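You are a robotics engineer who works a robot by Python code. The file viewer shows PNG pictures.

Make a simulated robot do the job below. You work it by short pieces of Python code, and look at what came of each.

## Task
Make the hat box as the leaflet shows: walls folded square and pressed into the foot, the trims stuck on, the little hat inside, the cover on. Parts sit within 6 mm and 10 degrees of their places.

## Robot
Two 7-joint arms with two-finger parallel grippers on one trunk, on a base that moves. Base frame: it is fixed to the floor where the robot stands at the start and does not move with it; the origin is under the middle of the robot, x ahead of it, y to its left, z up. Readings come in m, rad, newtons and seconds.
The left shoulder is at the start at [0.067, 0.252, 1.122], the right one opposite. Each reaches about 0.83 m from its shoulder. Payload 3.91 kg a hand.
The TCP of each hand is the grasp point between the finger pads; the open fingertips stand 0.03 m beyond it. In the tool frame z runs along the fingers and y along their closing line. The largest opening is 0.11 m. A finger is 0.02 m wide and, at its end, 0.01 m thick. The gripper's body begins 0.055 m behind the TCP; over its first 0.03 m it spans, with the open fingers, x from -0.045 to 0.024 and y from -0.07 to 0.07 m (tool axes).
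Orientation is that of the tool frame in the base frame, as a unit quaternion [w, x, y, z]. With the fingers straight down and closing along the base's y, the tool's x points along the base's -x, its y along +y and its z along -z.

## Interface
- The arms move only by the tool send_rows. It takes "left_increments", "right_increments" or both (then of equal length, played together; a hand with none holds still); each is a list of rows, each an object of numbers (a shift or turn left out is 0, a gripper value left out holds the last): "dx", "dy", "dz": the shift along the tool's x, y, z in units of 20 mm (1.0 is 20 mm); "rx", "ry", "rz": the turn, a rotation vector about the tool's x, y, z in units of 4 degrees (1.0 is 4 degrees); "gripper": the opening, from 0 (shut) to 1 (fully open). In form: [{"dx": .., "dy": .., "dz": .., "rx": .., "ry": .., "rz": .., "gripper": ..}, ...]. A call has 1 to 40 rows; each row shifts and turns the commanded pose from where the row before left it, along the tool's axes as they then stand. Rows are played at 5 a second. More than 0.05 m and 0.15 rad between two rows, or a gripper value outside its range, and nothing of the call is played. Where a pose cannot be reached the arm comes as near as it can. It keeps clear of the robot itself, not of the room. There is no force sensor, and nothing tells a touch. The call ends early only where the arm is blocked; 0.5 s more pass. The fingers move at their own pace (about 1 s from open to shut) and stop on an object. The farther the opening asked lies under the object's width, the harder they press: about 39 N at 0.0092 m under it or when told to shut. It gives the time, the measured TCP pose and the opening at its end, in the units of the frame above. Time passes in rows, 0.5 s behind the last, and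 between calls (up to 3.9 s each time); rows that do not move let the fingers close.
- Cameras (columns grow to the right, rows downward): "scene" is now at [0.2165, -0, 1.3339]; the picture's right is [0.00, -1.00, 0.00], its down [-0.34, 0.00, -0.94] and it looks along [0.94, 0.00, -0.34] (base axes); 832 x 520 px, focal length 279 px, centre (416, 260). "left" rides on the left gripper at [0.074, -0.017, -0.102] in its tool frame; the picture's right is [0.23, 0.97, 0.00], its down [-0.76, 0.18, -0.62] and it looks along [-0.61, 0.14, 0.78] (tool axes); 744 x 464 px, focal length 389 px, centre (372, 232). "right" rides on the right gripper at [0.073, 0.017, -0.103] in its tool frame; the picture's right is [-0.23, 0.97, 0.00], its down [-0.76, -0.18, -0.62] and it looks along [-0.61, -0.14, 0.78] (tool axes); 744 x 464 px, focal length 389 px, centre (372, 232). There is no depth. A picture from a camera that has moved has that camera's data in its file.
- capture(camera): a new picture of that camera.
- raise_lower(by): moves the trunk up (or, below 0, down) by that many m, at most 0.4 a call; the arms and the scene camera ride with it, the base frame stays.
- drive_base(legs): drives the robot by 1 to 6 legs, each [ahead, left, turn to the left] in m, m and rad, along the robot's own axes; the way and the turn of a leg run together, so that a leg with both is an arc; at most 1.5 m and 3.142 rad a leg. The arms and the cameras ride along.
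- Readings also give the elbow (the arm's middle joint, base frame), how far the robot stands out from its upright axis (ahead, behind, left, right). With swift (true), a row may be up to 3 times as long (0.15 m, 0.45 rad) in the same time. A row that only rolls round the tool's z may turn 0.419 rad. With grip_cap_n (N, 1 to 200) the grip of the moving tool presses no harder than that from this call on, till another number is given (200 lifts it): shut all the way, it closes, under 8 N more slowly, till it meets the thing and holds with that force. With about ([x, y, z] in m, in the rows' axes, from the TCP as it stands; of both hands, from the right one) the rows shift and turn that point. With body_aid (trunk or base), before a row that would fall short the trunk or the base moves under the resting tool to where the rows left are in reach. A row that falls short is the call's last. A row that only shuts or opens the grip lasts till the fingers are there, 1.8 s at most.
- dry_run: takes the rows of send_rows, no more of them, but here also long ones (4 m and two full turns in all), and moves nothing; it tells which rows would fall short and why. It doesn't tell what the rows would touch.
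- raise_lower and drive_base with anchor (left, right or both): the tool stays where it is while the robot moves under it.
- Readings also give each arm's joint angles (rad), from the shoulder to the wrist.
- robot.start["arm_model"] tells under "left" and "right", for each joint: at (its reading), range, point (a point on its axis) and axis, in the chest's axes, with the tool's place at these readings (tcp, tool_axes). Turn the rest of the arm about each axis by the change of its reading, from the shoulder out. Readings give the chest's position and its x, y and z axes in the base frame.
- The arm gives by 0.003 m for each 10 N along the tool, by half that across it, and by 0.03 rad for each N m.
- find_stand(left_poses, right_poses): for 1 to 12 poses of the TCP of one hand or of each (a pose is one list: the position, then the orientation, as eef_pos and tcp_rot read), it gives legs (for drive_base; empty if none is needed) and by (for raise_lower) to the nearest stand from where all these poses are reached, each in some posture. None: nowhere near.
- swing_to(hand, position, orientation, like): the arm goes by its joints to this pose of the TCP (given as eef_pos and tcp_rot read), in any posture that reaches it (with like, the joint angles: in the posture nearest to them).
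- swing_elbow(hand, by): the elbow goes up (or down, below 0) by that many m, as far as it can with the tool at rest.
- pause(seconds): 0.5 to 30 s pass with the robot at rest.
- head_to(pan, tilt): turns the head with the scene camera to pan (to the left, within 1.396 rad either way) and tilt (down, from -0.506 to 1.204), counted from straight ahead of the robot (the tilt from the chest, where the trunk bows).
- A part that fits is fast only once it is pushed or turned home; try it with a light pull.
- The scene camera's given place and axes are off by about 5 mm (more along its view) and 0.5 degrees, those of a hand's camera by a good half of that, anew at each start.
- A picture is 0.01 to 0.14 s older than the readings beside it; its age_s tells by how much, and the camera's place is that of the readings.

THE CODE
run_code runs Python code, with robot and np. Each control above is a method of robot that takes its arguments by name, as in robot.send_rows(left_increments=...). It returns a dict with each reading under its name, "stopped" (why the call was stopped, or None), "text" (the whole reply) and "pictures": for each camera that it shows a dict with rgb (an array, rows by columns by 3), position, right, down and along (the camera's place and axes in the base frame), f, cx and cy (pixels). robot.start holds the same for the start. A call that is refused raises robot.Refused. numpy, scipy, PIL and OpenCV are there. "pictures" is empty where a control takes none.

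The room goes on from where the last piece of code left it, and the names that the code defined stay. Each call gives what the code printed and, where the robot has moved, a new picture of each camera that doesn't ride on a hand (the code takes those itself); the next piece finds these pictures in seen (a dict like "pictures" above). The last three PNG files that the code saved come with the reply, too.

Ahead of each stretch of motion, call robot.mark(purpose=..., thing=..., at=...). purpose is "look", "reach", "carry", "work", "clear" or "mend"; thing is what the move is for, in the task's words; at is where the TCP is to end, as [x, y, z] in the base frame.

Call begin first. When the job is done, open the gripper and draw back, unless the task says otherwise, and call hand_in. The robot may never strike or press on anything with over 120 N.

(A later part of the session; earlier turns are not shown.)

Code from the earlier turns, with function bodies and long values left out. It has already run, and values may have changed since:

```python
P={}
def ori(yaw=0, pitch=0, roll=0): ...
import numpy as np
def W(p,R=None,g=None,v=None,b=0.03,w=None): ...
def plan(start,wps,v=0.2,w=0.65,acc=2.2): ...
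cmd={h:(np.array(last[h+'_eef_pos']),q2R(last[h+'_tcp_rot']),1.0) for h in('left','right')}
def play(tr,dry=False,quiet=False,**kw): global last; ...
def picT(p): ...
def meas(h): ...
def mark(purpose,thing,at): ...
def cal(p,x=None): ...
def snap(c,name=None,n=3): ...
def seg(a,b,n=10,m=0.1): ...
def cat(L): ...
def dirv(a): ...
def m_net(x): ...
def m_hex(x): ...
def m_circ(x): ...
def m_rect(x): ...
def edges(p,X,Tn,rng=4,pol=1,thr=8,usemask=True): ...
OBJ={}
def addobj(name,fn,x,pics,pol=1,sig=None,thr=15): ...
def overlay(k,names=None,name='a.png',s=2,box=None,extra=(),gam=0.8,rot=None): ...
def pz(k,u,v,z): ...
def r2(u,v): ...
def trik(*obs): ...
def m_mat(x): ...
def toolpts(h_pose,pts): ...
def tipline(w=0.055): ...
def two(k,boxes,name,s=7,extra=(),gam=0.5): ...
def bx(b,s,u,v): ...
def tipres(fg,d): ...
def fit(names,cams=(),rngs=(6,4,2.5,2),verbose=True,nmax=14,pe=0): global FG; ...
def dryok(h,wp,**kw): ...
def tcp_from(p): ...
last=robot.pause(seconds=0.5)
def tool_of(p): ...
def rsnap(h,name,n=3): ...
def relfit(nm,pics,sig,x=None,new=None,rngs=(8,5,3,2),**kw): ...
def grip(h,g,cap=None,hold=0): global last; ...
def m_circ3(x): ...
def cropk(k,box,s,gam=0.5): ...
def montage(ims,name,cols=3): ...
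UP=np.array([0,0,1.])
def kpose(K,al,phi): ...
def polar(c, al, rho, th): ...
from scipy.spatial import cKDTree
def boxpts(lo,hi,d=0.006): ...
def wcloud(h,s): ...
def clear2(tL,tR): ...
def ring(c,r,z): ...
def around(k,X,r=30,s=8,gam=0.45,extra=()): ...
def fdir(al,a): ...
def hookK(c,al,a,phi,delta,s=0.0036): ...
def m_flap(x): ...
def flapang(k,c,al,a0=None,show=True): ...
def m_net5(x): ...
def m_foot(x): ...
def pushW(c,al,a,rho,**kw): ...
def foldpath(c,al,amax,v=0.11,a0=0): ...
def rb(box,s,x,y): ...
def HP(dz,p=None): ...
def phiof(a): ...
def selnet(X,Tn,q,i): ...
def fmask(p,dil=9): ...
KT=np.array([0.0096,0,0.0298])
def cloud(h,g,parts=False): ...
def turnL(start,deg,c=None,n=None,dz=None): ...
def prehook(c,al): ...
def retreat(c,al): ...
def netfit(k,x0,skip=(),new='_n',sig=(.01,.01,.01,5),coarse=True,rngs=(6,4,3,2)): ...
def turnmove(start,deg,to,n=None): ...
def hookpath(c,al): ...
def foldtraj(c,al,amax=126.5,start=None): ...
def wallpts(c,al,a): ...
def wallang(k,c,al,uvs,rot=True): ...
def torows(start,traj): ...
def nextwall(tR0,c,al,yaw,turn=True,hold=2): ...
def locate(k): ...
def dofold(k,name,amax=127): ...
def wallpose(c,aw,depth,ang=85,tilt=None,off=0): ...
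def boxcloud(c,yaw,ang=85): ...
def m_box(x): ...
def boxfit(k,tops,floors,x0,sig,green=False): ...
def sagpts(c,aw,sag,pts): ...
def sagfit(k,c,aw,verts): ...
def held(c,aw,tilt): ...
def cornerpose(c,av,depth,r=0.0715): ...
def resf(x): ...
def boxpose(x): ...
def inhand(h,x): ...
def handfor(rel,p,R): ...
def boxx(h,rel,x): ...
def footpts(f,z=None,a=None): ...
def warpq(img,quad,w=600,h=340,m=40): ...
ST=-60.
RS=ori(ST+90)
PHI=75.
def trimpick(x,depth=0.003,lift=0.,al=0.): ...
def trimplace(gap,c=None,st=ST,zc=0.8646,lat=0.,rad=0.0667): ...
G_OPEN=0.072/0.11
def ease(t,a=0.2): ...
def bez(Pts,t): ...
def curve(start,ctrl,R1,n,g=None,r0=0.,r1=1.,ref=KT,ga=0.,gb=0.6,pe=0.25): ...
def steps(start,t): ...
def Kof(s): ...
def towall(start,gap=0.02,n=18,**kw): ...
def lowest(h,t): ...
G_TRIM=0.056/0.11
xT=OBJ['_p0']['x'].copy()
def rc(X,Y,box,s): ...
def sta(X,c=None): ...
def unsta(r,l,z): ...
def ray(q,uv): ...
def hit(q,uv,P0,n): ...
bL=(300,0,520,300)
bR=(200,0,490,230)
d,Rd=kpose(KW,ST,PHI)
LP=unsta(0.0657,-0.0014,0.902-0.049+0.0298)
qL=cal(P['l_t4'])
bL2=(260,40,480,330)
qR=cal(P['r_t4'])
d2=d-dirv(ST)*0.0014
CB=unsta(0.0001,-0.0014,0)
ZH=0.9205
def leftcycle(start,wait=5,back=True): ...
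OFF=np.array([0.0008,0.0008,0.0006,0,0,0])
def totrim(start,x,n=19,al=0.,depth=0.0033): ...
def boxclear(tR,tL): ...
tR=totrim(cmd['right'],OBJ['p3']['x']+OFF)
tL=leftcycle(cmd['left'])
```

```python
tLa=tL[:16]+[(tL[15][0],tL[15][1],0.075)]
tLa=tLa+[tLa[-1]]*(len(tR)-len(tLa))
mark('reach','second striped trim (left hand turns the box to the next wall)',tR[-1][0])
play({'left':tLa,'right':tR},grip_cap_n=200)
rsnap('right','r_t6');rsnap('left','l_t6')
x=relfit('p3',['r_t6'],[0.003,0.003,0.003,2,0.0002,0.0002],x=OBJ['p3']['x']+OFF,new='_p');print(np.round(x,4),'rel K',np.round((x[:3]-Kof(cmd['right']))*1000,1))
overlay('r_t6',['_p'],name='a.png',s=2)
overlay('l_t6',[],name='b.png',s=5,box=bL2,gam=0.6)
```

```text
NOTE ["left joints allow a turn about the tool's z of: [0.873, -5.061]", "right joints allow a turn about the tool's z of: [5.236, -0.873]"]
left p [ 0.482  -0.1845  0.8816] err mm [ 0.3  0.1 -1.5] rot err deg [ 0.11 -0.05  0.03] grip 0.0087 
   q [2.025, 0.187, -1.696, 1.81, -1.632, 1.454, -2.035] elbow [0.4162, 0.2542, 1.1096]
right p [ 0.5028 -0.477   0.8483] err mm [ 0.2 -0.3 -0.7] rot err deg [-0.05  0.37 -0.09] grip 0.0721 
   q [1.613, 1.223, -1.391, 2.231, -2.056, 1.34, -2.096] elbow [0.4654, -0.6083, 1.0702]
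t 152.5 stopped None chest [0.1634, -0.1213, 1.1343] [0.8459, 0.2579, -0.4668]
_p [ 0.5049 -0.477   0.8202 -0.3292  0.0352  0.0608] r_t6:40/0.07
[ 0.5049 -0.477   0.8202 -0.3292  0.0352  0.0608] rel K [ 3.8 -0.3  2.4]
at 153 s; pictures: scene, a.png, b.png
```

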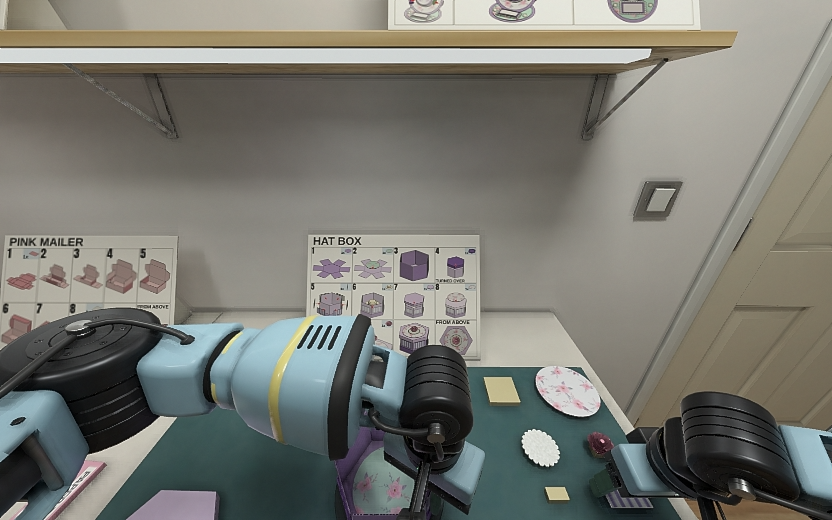

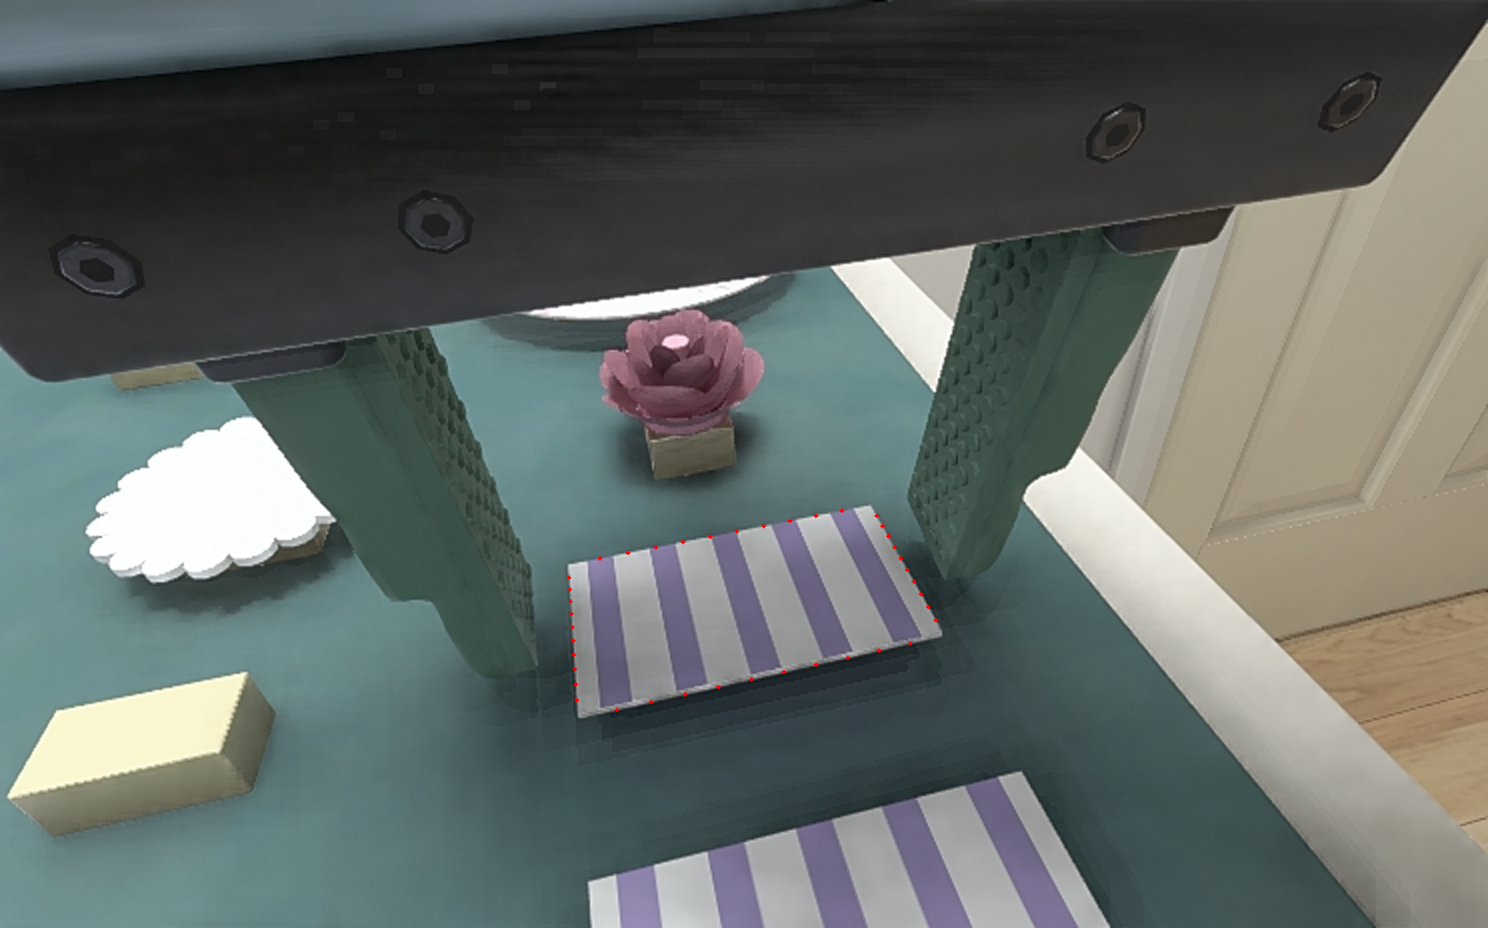

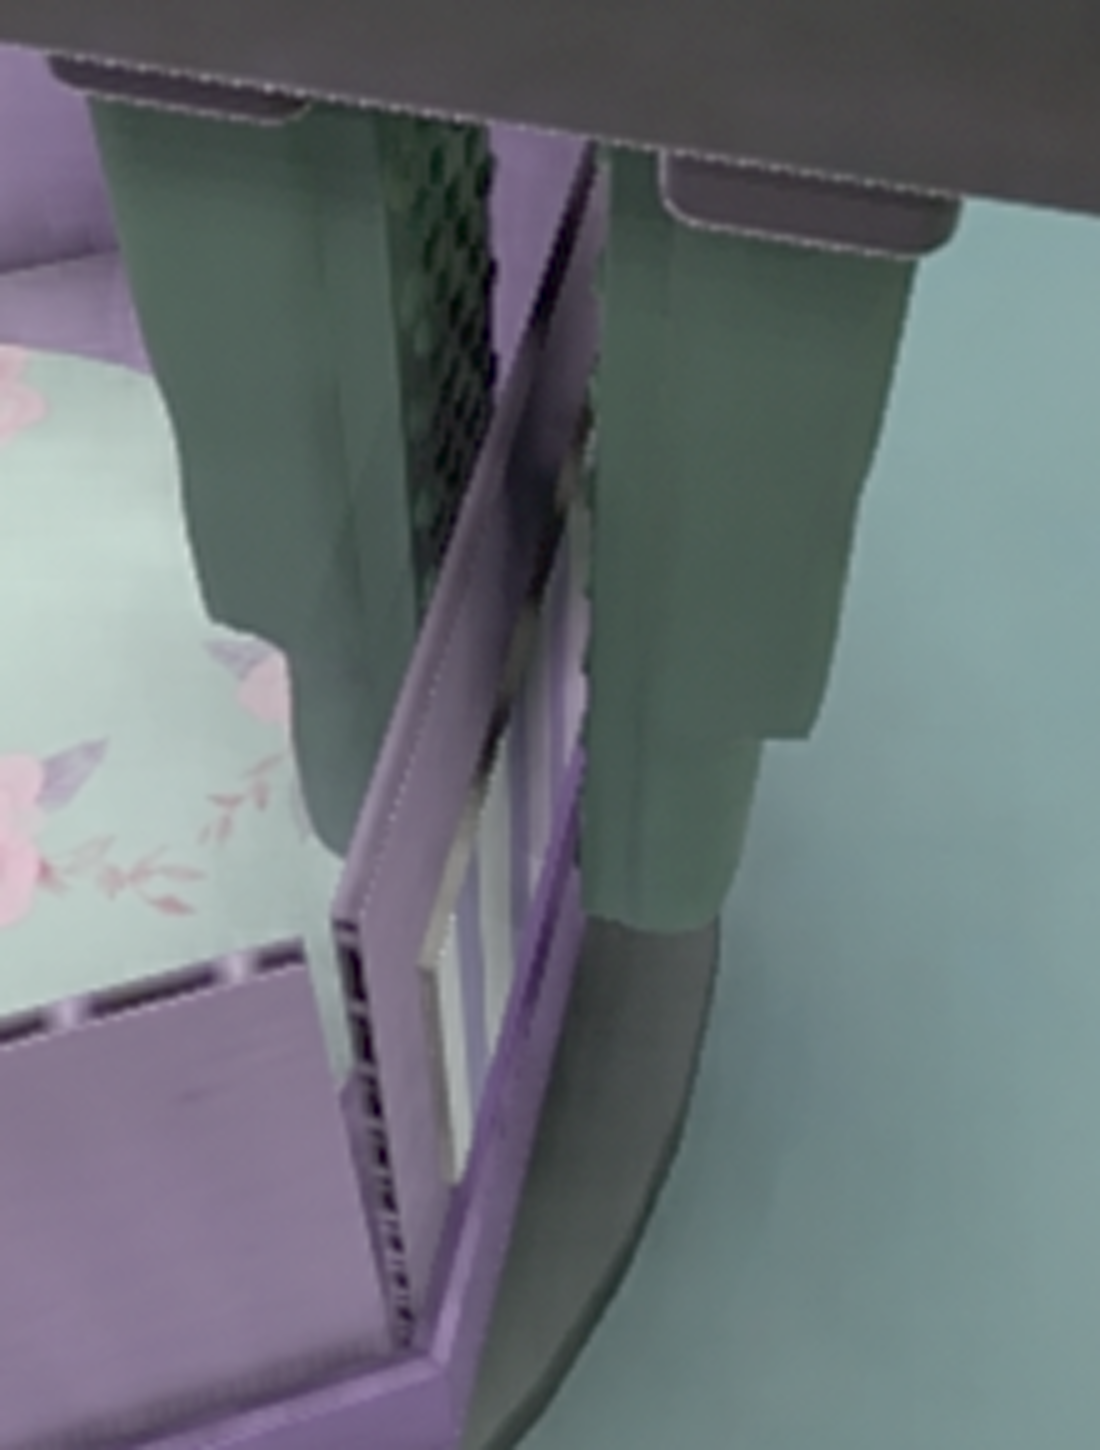

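```python
p,R,g=cmd['right']
play({'right':[(p-UP*0.0008,R,0.62)]+[(p-UP*0.0008,R,G_TRIM)]*4},grip_cap_n=8)
rsnap('right','r_t7')
SIGT=[0.003,0.003,0.003,2,0.00001,0.00001]
def trimrel(k,x0):
    x0=np.array(x0,float);x0[4:]=0.0351,0.0605
    x=relfit('p0',[k],SIGT,x=x0,new='_p');s=P[k]['cmd'];d=x[:3]-Kof(s);h=dirv(np.degrees(np.arctan2(-s[1][1,0],-s[1][0,0])))
    return np.array([d@h,d@np.cross(UP,h),d[2]])
rel0=trimrel('r_t2',xT);rel=trimrel('r_t7',OBJ['p3']['x']+OFF);print(np.round(rel0*1000,1),np.round(rel*1000,1))
tR=towall(cmd['right'],gap=0.014,zc=0.8668,lat=-0.001);tLb=tL[16:]
print(clear2(tLb,tR))
r=play({'left':tLb,'right':tR},dry=True)
if 'every row is in reach' in r['text'] and clear2(tLb,tR).min()>=20 and 0.057<last['right_grip_width']<0.061:
    mark('carry','second striped trim',trimplace(0.0)[0])
    play({'left':tLb,'right':tR})
    rsnap('right','r_t8');rsnap('left','l_t8')
    overlay('r_t8',[],name='a.png',s=5,box=bR,gam=0.6);overlay('l_t8',[],name='b.png',s=5,box=bL,gam=0.6);overlay('l_t8',[],name='c.png',s=2)
```

```text
NOTE ["right joints allow a turn about the tool's z of: [5.236, -0.873]"]
right p [ 0.5022 -0.4775  0.8469] err mm [-0.4 -0.8 -1.3] rot err deg [-0.02 -0.09  0.03] grip 0.0594 
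   q [1.607, 1.227, -1.393, 2.236, -2.07, 1.333, -2.091] elbow [0.465, -0.6097, 1.0693]
t 154.7 stopped None chest [0.1634, -0.1212, 1.1344] [0.8459, 0.2579, -0.4668]
_p [ 0.5054 -0.3765  0.8213 -0.3115  0.0351  0.0605] r_t2:23/0.04
_p [ 0.5049 -0.477   0.8224 -0.3642  0.0351  0.0605] r_t7:24/0.11
[ 3.5 -0.3  3.5] [ 3.8 -0.3  5.4]
[173 173 168 157 143 129 107  89  76  68  64  62  51  39  30  27  25  25]
18 rows; dry: every row is in reach
NOTE ["left joints allow a turn about the tool's z of: [1.745, -4.189]", "right joints allow a turn about the tool's z of: [5.236, -1.396]"]
left p [ 0.5472 -0.184   0.9186] err mm [-0.1  0.6 -1.9] rot err deg [-0.2  -0.25 -0.08] grip 0.0216 
   q [2.075, 0.171, -1.641, 1.59, -1.557, 1.501, -1.199] elbow [0.417, 0.2452, 1.129]
right p [ 0.5715 -0.2251  0.8682] err mm [ 0.7 -0.7 -1.5] rot err deg [0.05 0.25 0.05] grip 0.0594 
   q [1.456, 0.463, -1.141, 1.178, -0.791, 1.457, -1.628] elbow [0.5414, -0.4014, 0.9598]
t 158.7 stopped None chest [0.1627, -0.1213, 1.1332] [0.8456, 0.2578, -0.4673]
at 159 s; pictures: scene, a.png, b.png, c.png
```

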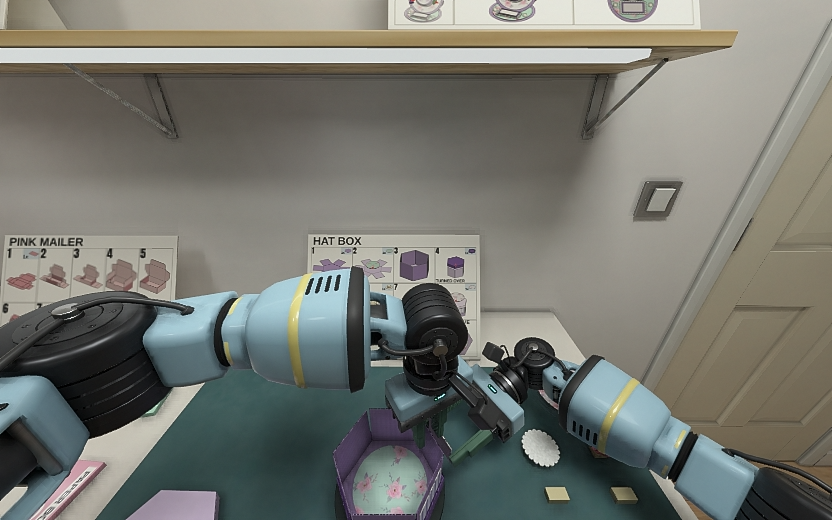

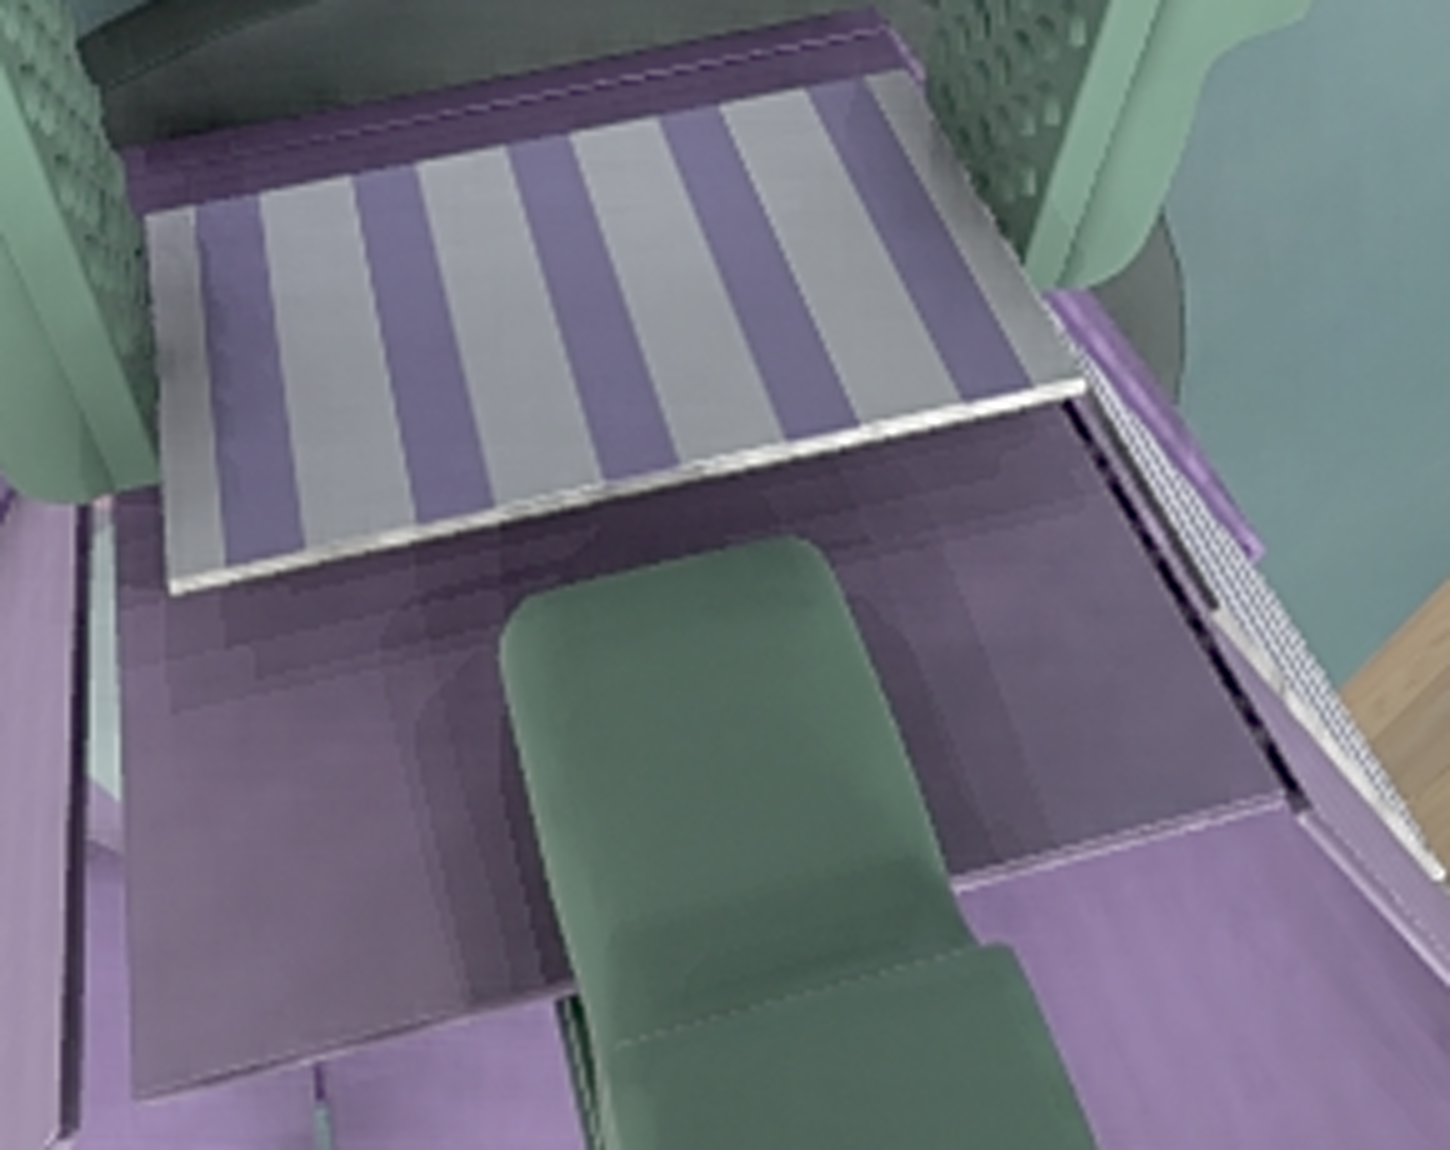

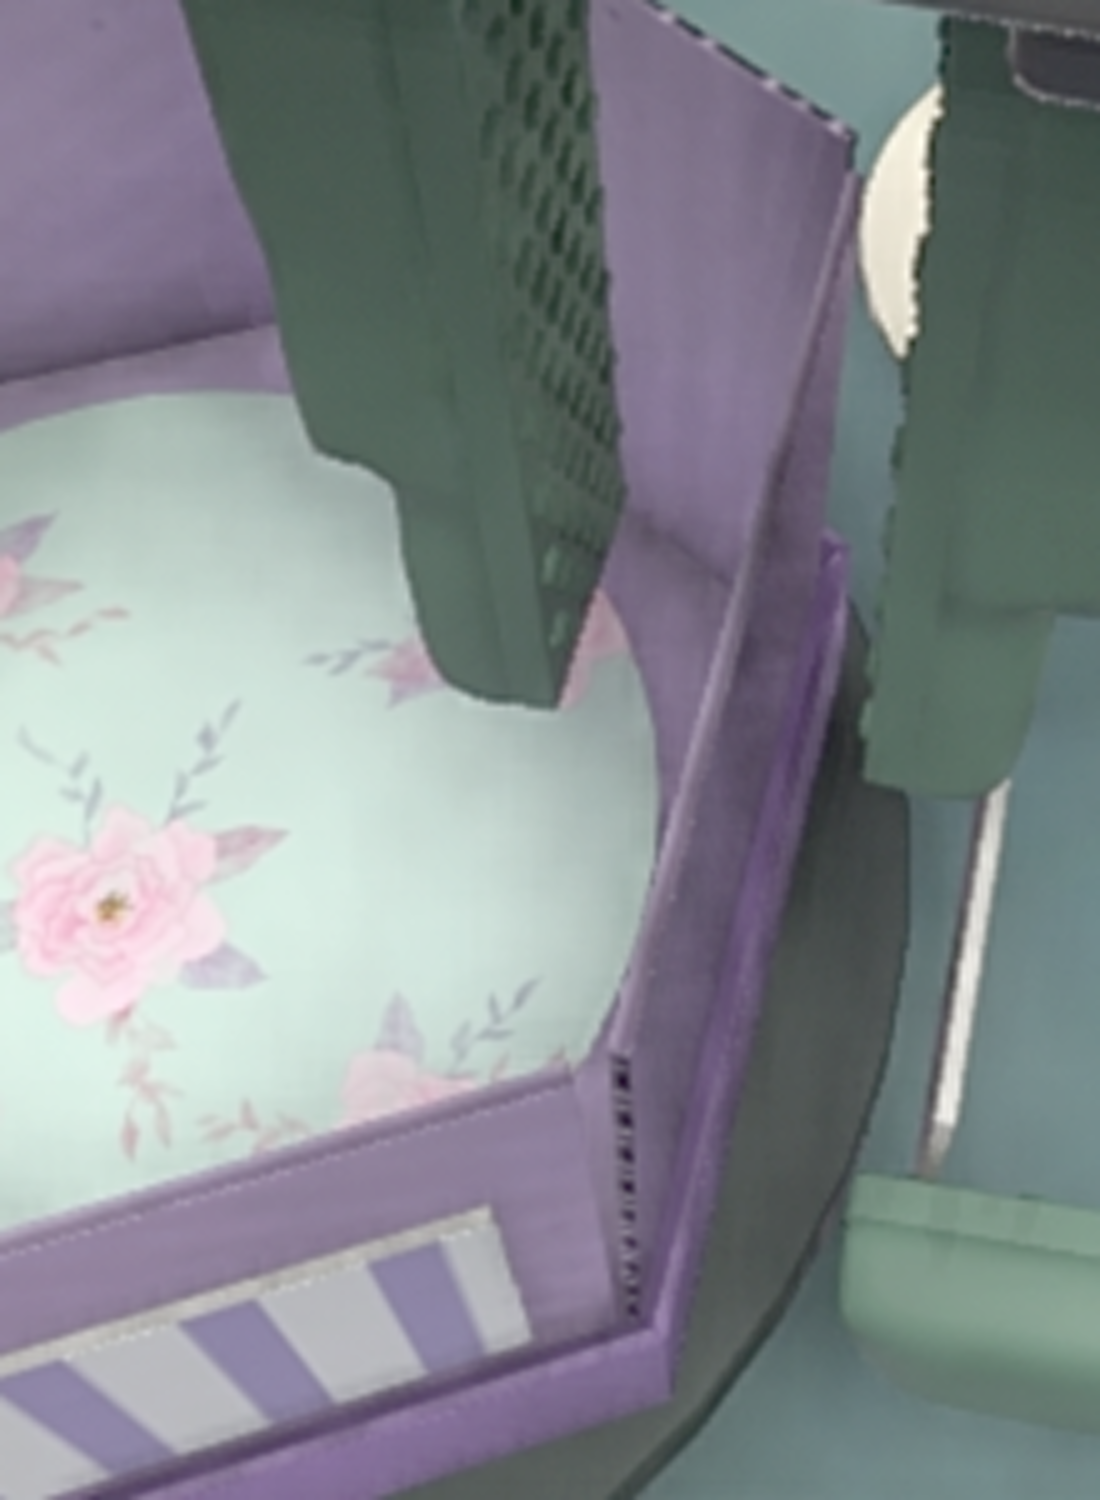

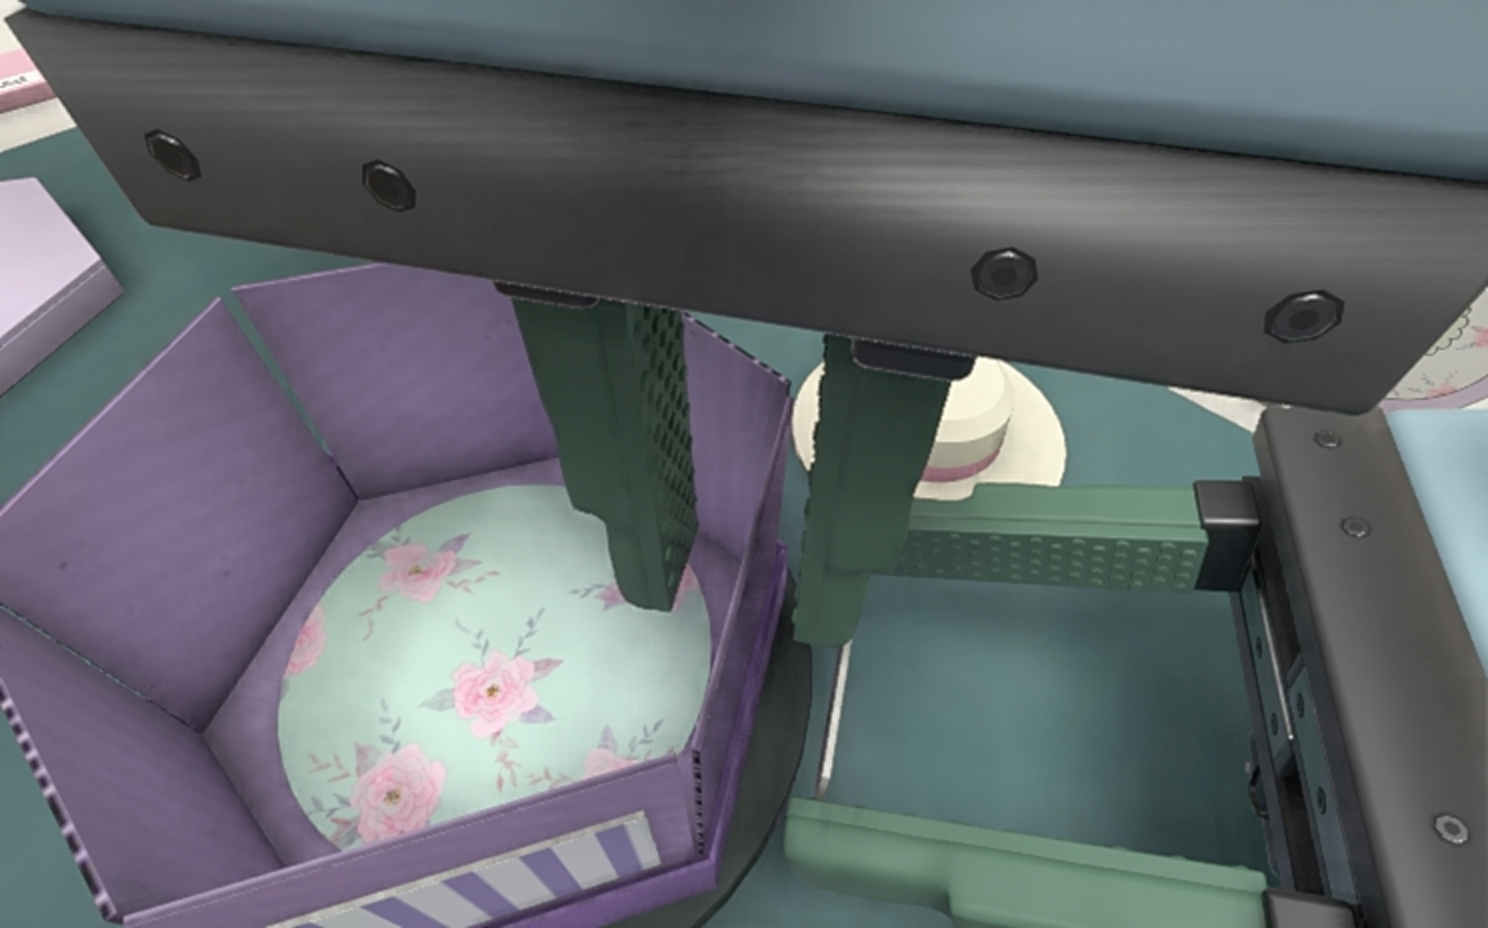

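```python
def wallL(k,near,far,box=bL):
    q=cal(P[k]);f=lambda z:[hit(q,rc(*X,box,5),[0,0,z],UP) for X in (near,far)]
    a,b=f(0.902);a,b=sta(a),sta(b);print('left: top corners',np.round(a,4),np.round(b,4),'width',round(np.linalg.norm(a-b),4),'yaw',round(np.degrees(np.arctan2(a[0]-b[0],b[1]-a[1])),2));return (a+b)/2
def quadR(k,pts,width,box=bR):
    """pairs of corners (lateral -, lateral +); the depth follows from the known width"""
    q=cal(P[k]);from scipy.optimize import brentq
    f=lambda r:np.array([sta(hit(q,rc(*X,box,5),unsta(r,0,0),dirv(ST))) for X in pts])
    r=brentq(lambda r:np.mean(f(r)[1::2,1]-f(r)[0::2,1])-width,0.04,0.12);print('right:',np.round(f(r),4).tolist());return f(r).mean(0)
print(wallL('l_t3',(541,1072),(798,178)),quadR('r_t4',[(1312,677),(105,972)],0.0727),quadR('r_t3',[(910,88),(151,237),(1084,400),(176,603)],0.0602),sta(Kof(P['r_t3']['cmd'])))
wl=wallL('l_t8',(620,1052),(853,175));wr=quadR('r_t8',[(1281,795),(133,1092)],0.0727);tr=quadR('r_t8',[(905,70),(145,215),(1086,380),(170,582)],0.0602)
print(wl,wr,tr,sta(Kof(cmd['right'])),P['l_t8']['shift'],P['r_t8']['shift'])
```

```text
left: top corners [ 0.0638 -0.0388  0.902 ] [0.0636 0.0356 0.902 ] width 0.0743 yaw 0.15
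right: [[0.0638, -0.0376, 0.9039], [0.0638, 0.0351, 0.9032]]
right: [[0.0885, -0.0306, 0.8485], [0.0885, 0.0298, 0.8483], [0.0885, -0.0302, 0.8823], [0.0885, 0.0297, 0.8822]]
[ 0.0637 -0.0016  0.902 ] [ 0.0638 -0.0013  0.9035] [ 0.0885 -0.0003  0.8653] [0.0847 0.     0.8691]
left: top corners [ 0.0668 -0.0373  0.902 ] [0.0667 0.0376 0.902 ] width 0.075 yaw 0.04
right: [[0.0675, -0.0371, 0.9049], [0.0675, 0.0356, 0.9045]]
right: [[0.0861, -0.0314, 0.8505], [0.0861, 0.0288, 0.8497], [0.0861, -0.0314, 0.8843], [0.0861, 0.0288, 0.8839]]
[0.0668 0.0001 0.902 ] [ 0.0675 -0.0007  0.9047] [ 0.0861 -0.0013  0.8671] [ 0.0807 -0.001   0.8713] [-0.0016  0.0011  0.0016] [0.0004 0.0006 0.0029]
at 159 s; pictures: none, as the robot has not moved
```

```python
def stick(n,rw,latL,latR,zK,ztop=0.9025,dry=False):
    """rw: radial place of the pinch"""
    global LP
    d,Rd=kpose(unsta(rw+0.0001,latR,zK),ST,PHI);LP=unsta(rw,latL,ztop-0.048+0.0298)
    tR=plan(cmd['right'],[W(d,Rd,v=0.04)],0.2,0.65) if np.linalg.norm(d-cmd['right'][0])>0.004 else [(d,Rd,G_TRIM)]
    tl=plan(cmd['left'],[W(LP,RS,v=0.08)],0.2,0.65)
    tL=[cmd['left']]*(len(tR)-1)+tl+[(LP,RS,g) for g in (0.13,0.07,0.02,0,0,0)]
    print(len(tR),len(tL),clear2(tL,tR).min())
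    r=play({'left':tL,'right':tR},dry=True)
    if dry or 'every row is in reach' not in r['text']: return
    mark('work','stick the %s trim on its wall'%n,LP)
    play({'left':tL,'right':tR})
    rsnap('right','r_s');rsnap('left','l_s')
    overlay('r_s',[],name='a.png',s=5,box=bR,gam=0.6);overlay('l_s',[],name='b.png',s=5,box=bL2,gam=0.6)
stick('second',0.0666,-0.0005,-0.0004,0.8713+0.002)
```

```text
4 14 18
14 rows; dry: every row is in reach
NOTE ["left joints allow a turn about the tool's z of: [1.745, -4.189]", "right joints allow a turn about the tool's z of: [5.236, -1.571]"]
left p [ 0.5485 -0.1834  0.8827] err mm [-0.   1.5 -1.6] rot err deg [-0.25  0.2   0.18] grip 0.0019 
   q [2.018, 0.164, -1.676, 1.569, -1.606, 1.456, -1.204] elbow [0.417, 0.2461, 1.1104]
right p [ 0.5646 -0.2127  0.8708] err mm [ 0.3 -0.6 -0.9] rot err deg [-0.11  0.17 -0.02] grip 0.0593 
   q [1.449, 0.461, -1.143, 1.223, -0.799, 1.417, -1.602] elbow [0.5393, -0.3974, 0.959]
t 163.5 stopped None chest [0.1627, -0.1213, 1.1332] [0.8456, 0.2578, -0.4673]
at 164 s; pictures: scene, a.png, b.png
```

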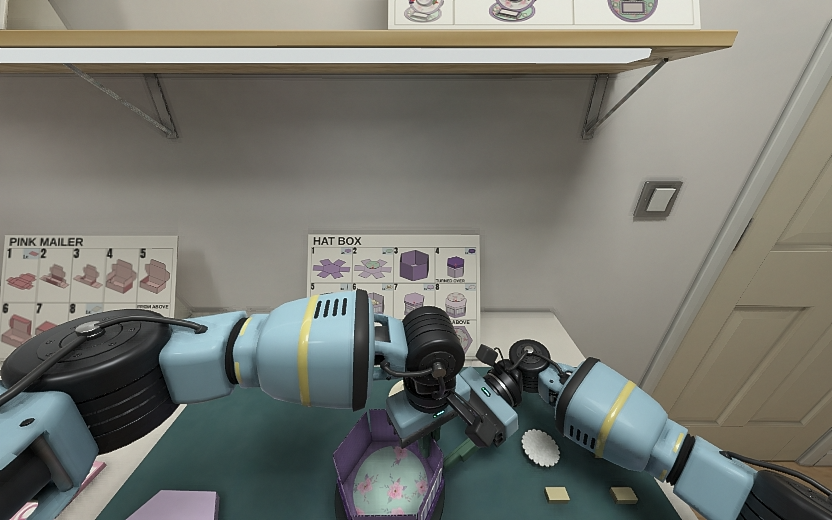

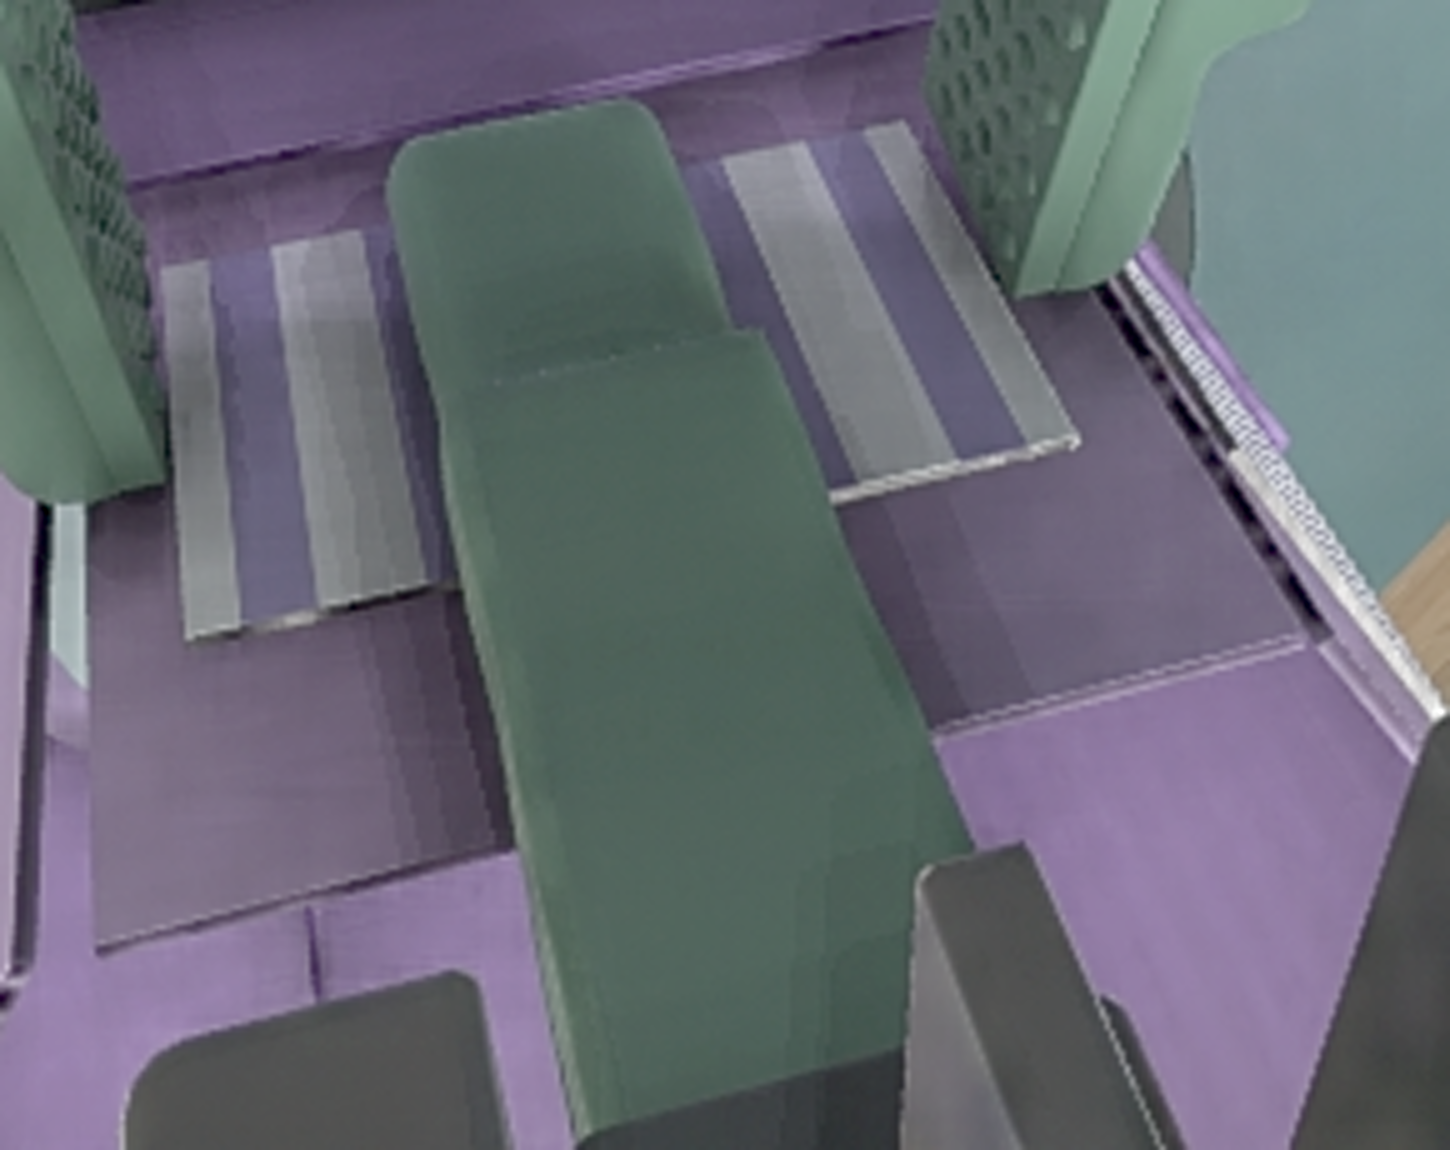

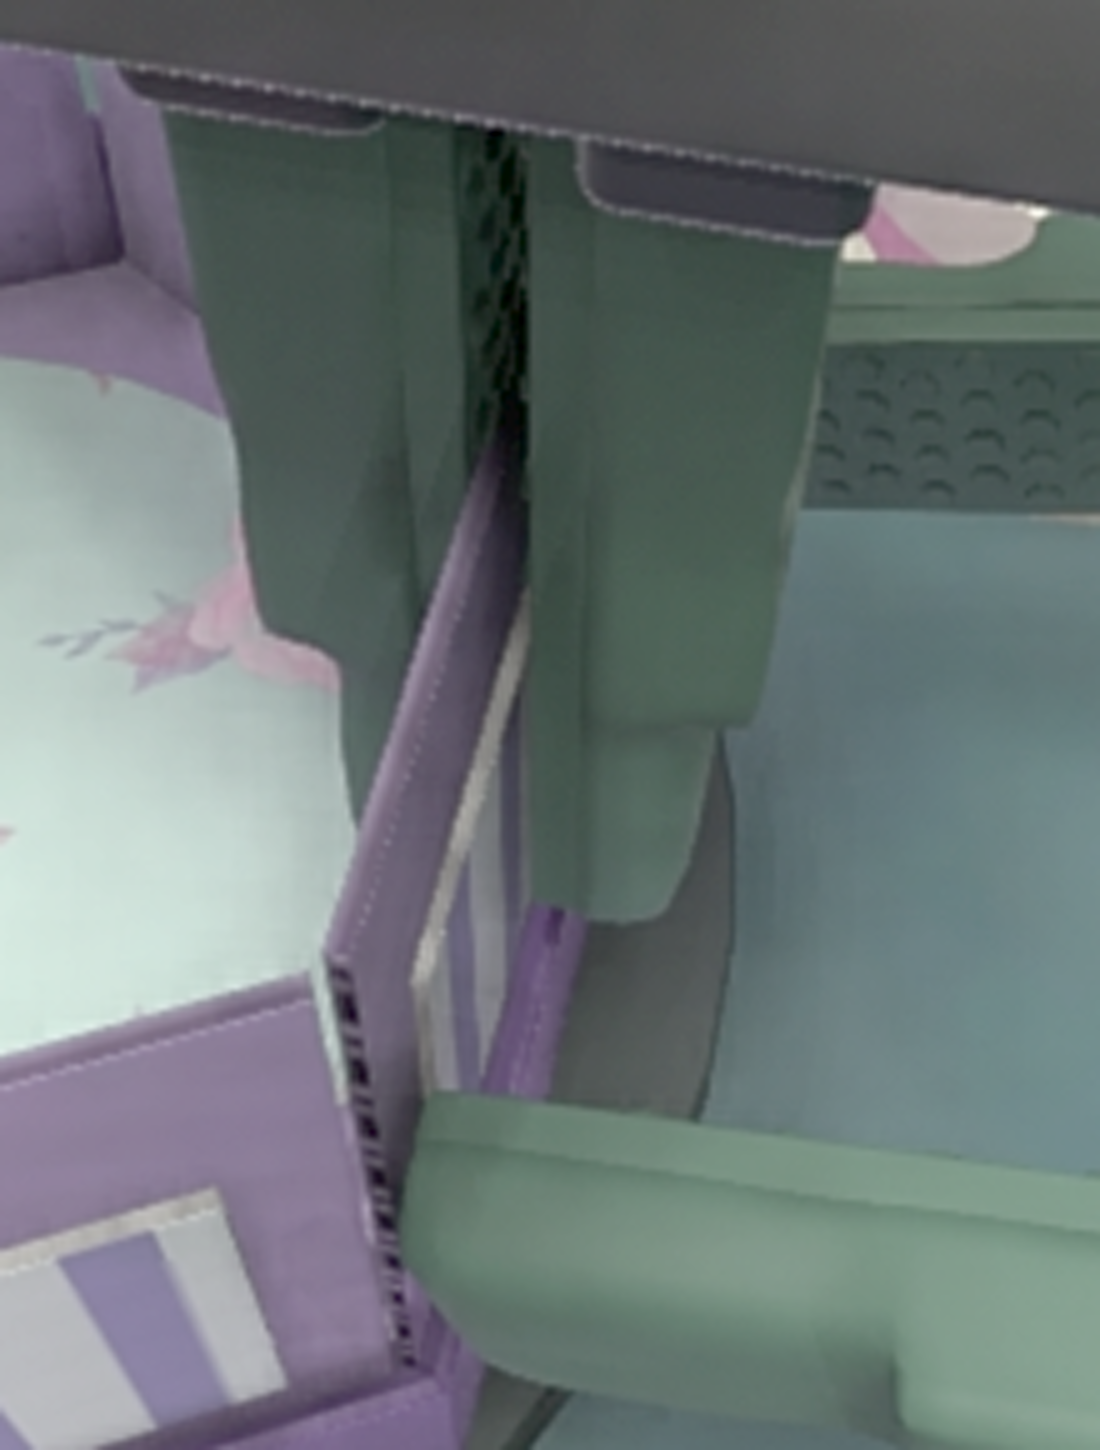

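```python
def check(k,wt,tc):
    q=cal(P[k]);r0=sta(cmd['left'][0])[0]+0.0003
    a=np.array([sta(hit(q,rc(*X,bR,5),unsta(r0,0,0),dirv(ST))) for X in wt]);b=np.array([sta(hit(q,rc(*X,bR,5),unsta(r0+0.0012,0,0),dirv(ST))) for X in tc])
    print('below top mm',round((a[:,2].mean()-b[:,2].mean())*1000,1),'lateral',round((b[:,1].mean()-a[:,1].mean())*1000,1),'wall lat',round(a[:,1].mean(),4),'top',round(a[:,2].mean(),4),'widths',np.round([a[1,1]-a[0,1],b[1,1]-b[0,1]],4))
check('r_t5',[(1311,654),(88,957)],[(906,120),(159,267),(1077,433),(186,638)])
check('r_s',[(1300,636),(97,946)],[(906,121),(161,268),(1080,436),(186,636)])
def nextone(nm,word,al=0.,dry=False):
    tR=totrim(cmd['right'],OBJ[nm]['x']+OFF,al=al);tL=leftcycle(cmd['left'])
    print(steps(cmd['right'],tR),clear2(tL,tR).min(),boxclear(tR,tL)[:8],lowest('right',tR)[:-5].min())
    r=play({'left':tL,'right':tR},dry=True)
    if dry or 'every row is in reach' not in r['text'] or clear2(tL,tR).min()<17: return
    mark('reach',word+' striped trim (left hand turns the box to the next wall)',tR[-1][0])
    play({'left':tL,'right':tR},grip_cap_n=200)
    rsnap('right','r_n');rsnap('left','l_n')
    print('rel K',np.round(trimrel('r_n',OBJ[nm]['x']+OFF)*1000,1))
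    overlay('r_n',['_p'],name='a.png',s=2);overlay('l_n',[],name='b.png',s=5,box=bL,gam=0.6)
nextone('p1','third')
```

```text
below top mm 34.5 lateral -0.1 wall lat -0.0006 top 0.9048 widths [0.0712 0.0585]
below top mm 34.2 lateral 0.1 wall lat -0.0007 top 0.9047 widths [0.0722 0.0595]
(np.float64(0.0229), 0.126) 24 [ 1  1  7 20 36 53 68 80] 0.84
28 rows; dry: every row is in reach
NOTE ["left joints allow a turn about the tool's z of: [1.745, -4.189]", "right joints allow a turn about the tool's z of: [5.061, -1.396]"]
left p [ 0.5502 -0.1834  0.9196] err mm [ 2.9  1.2 -0.9] rot err deg [ 0.2   0.25 -0.08] grip 0.0217 
   q [2.077, 0.164, -1.653, 1.576, -1.545, 1.496, -1.211] elbow [0.4162, 0.2457, 1.1325]
right p [ 0.4435 -0.3766  0.8481] err mm [ 0.3 -0.5 -1. ] rot err deg [-0.06  0.26 -0.1 ] grip 0.0723 
   q [1.628, 0.984, -1.491, 2.438, -2.187, 1.543, -1.688] elbow [0.5121, -0.5495, 1.0421]
t 169.8 stopped None chest [0.1628, -0.1215, 1.1363] [0.847, 0.2583, -0.4646]
_p [ 0.4453 -0.3766  0.8217 -0.2923  0.0351  0.0605] r_n:39/0.08
rel K [ 3.7 -0.5  3.8]
at 170 s; pictures: scene, a.png, b.png
```

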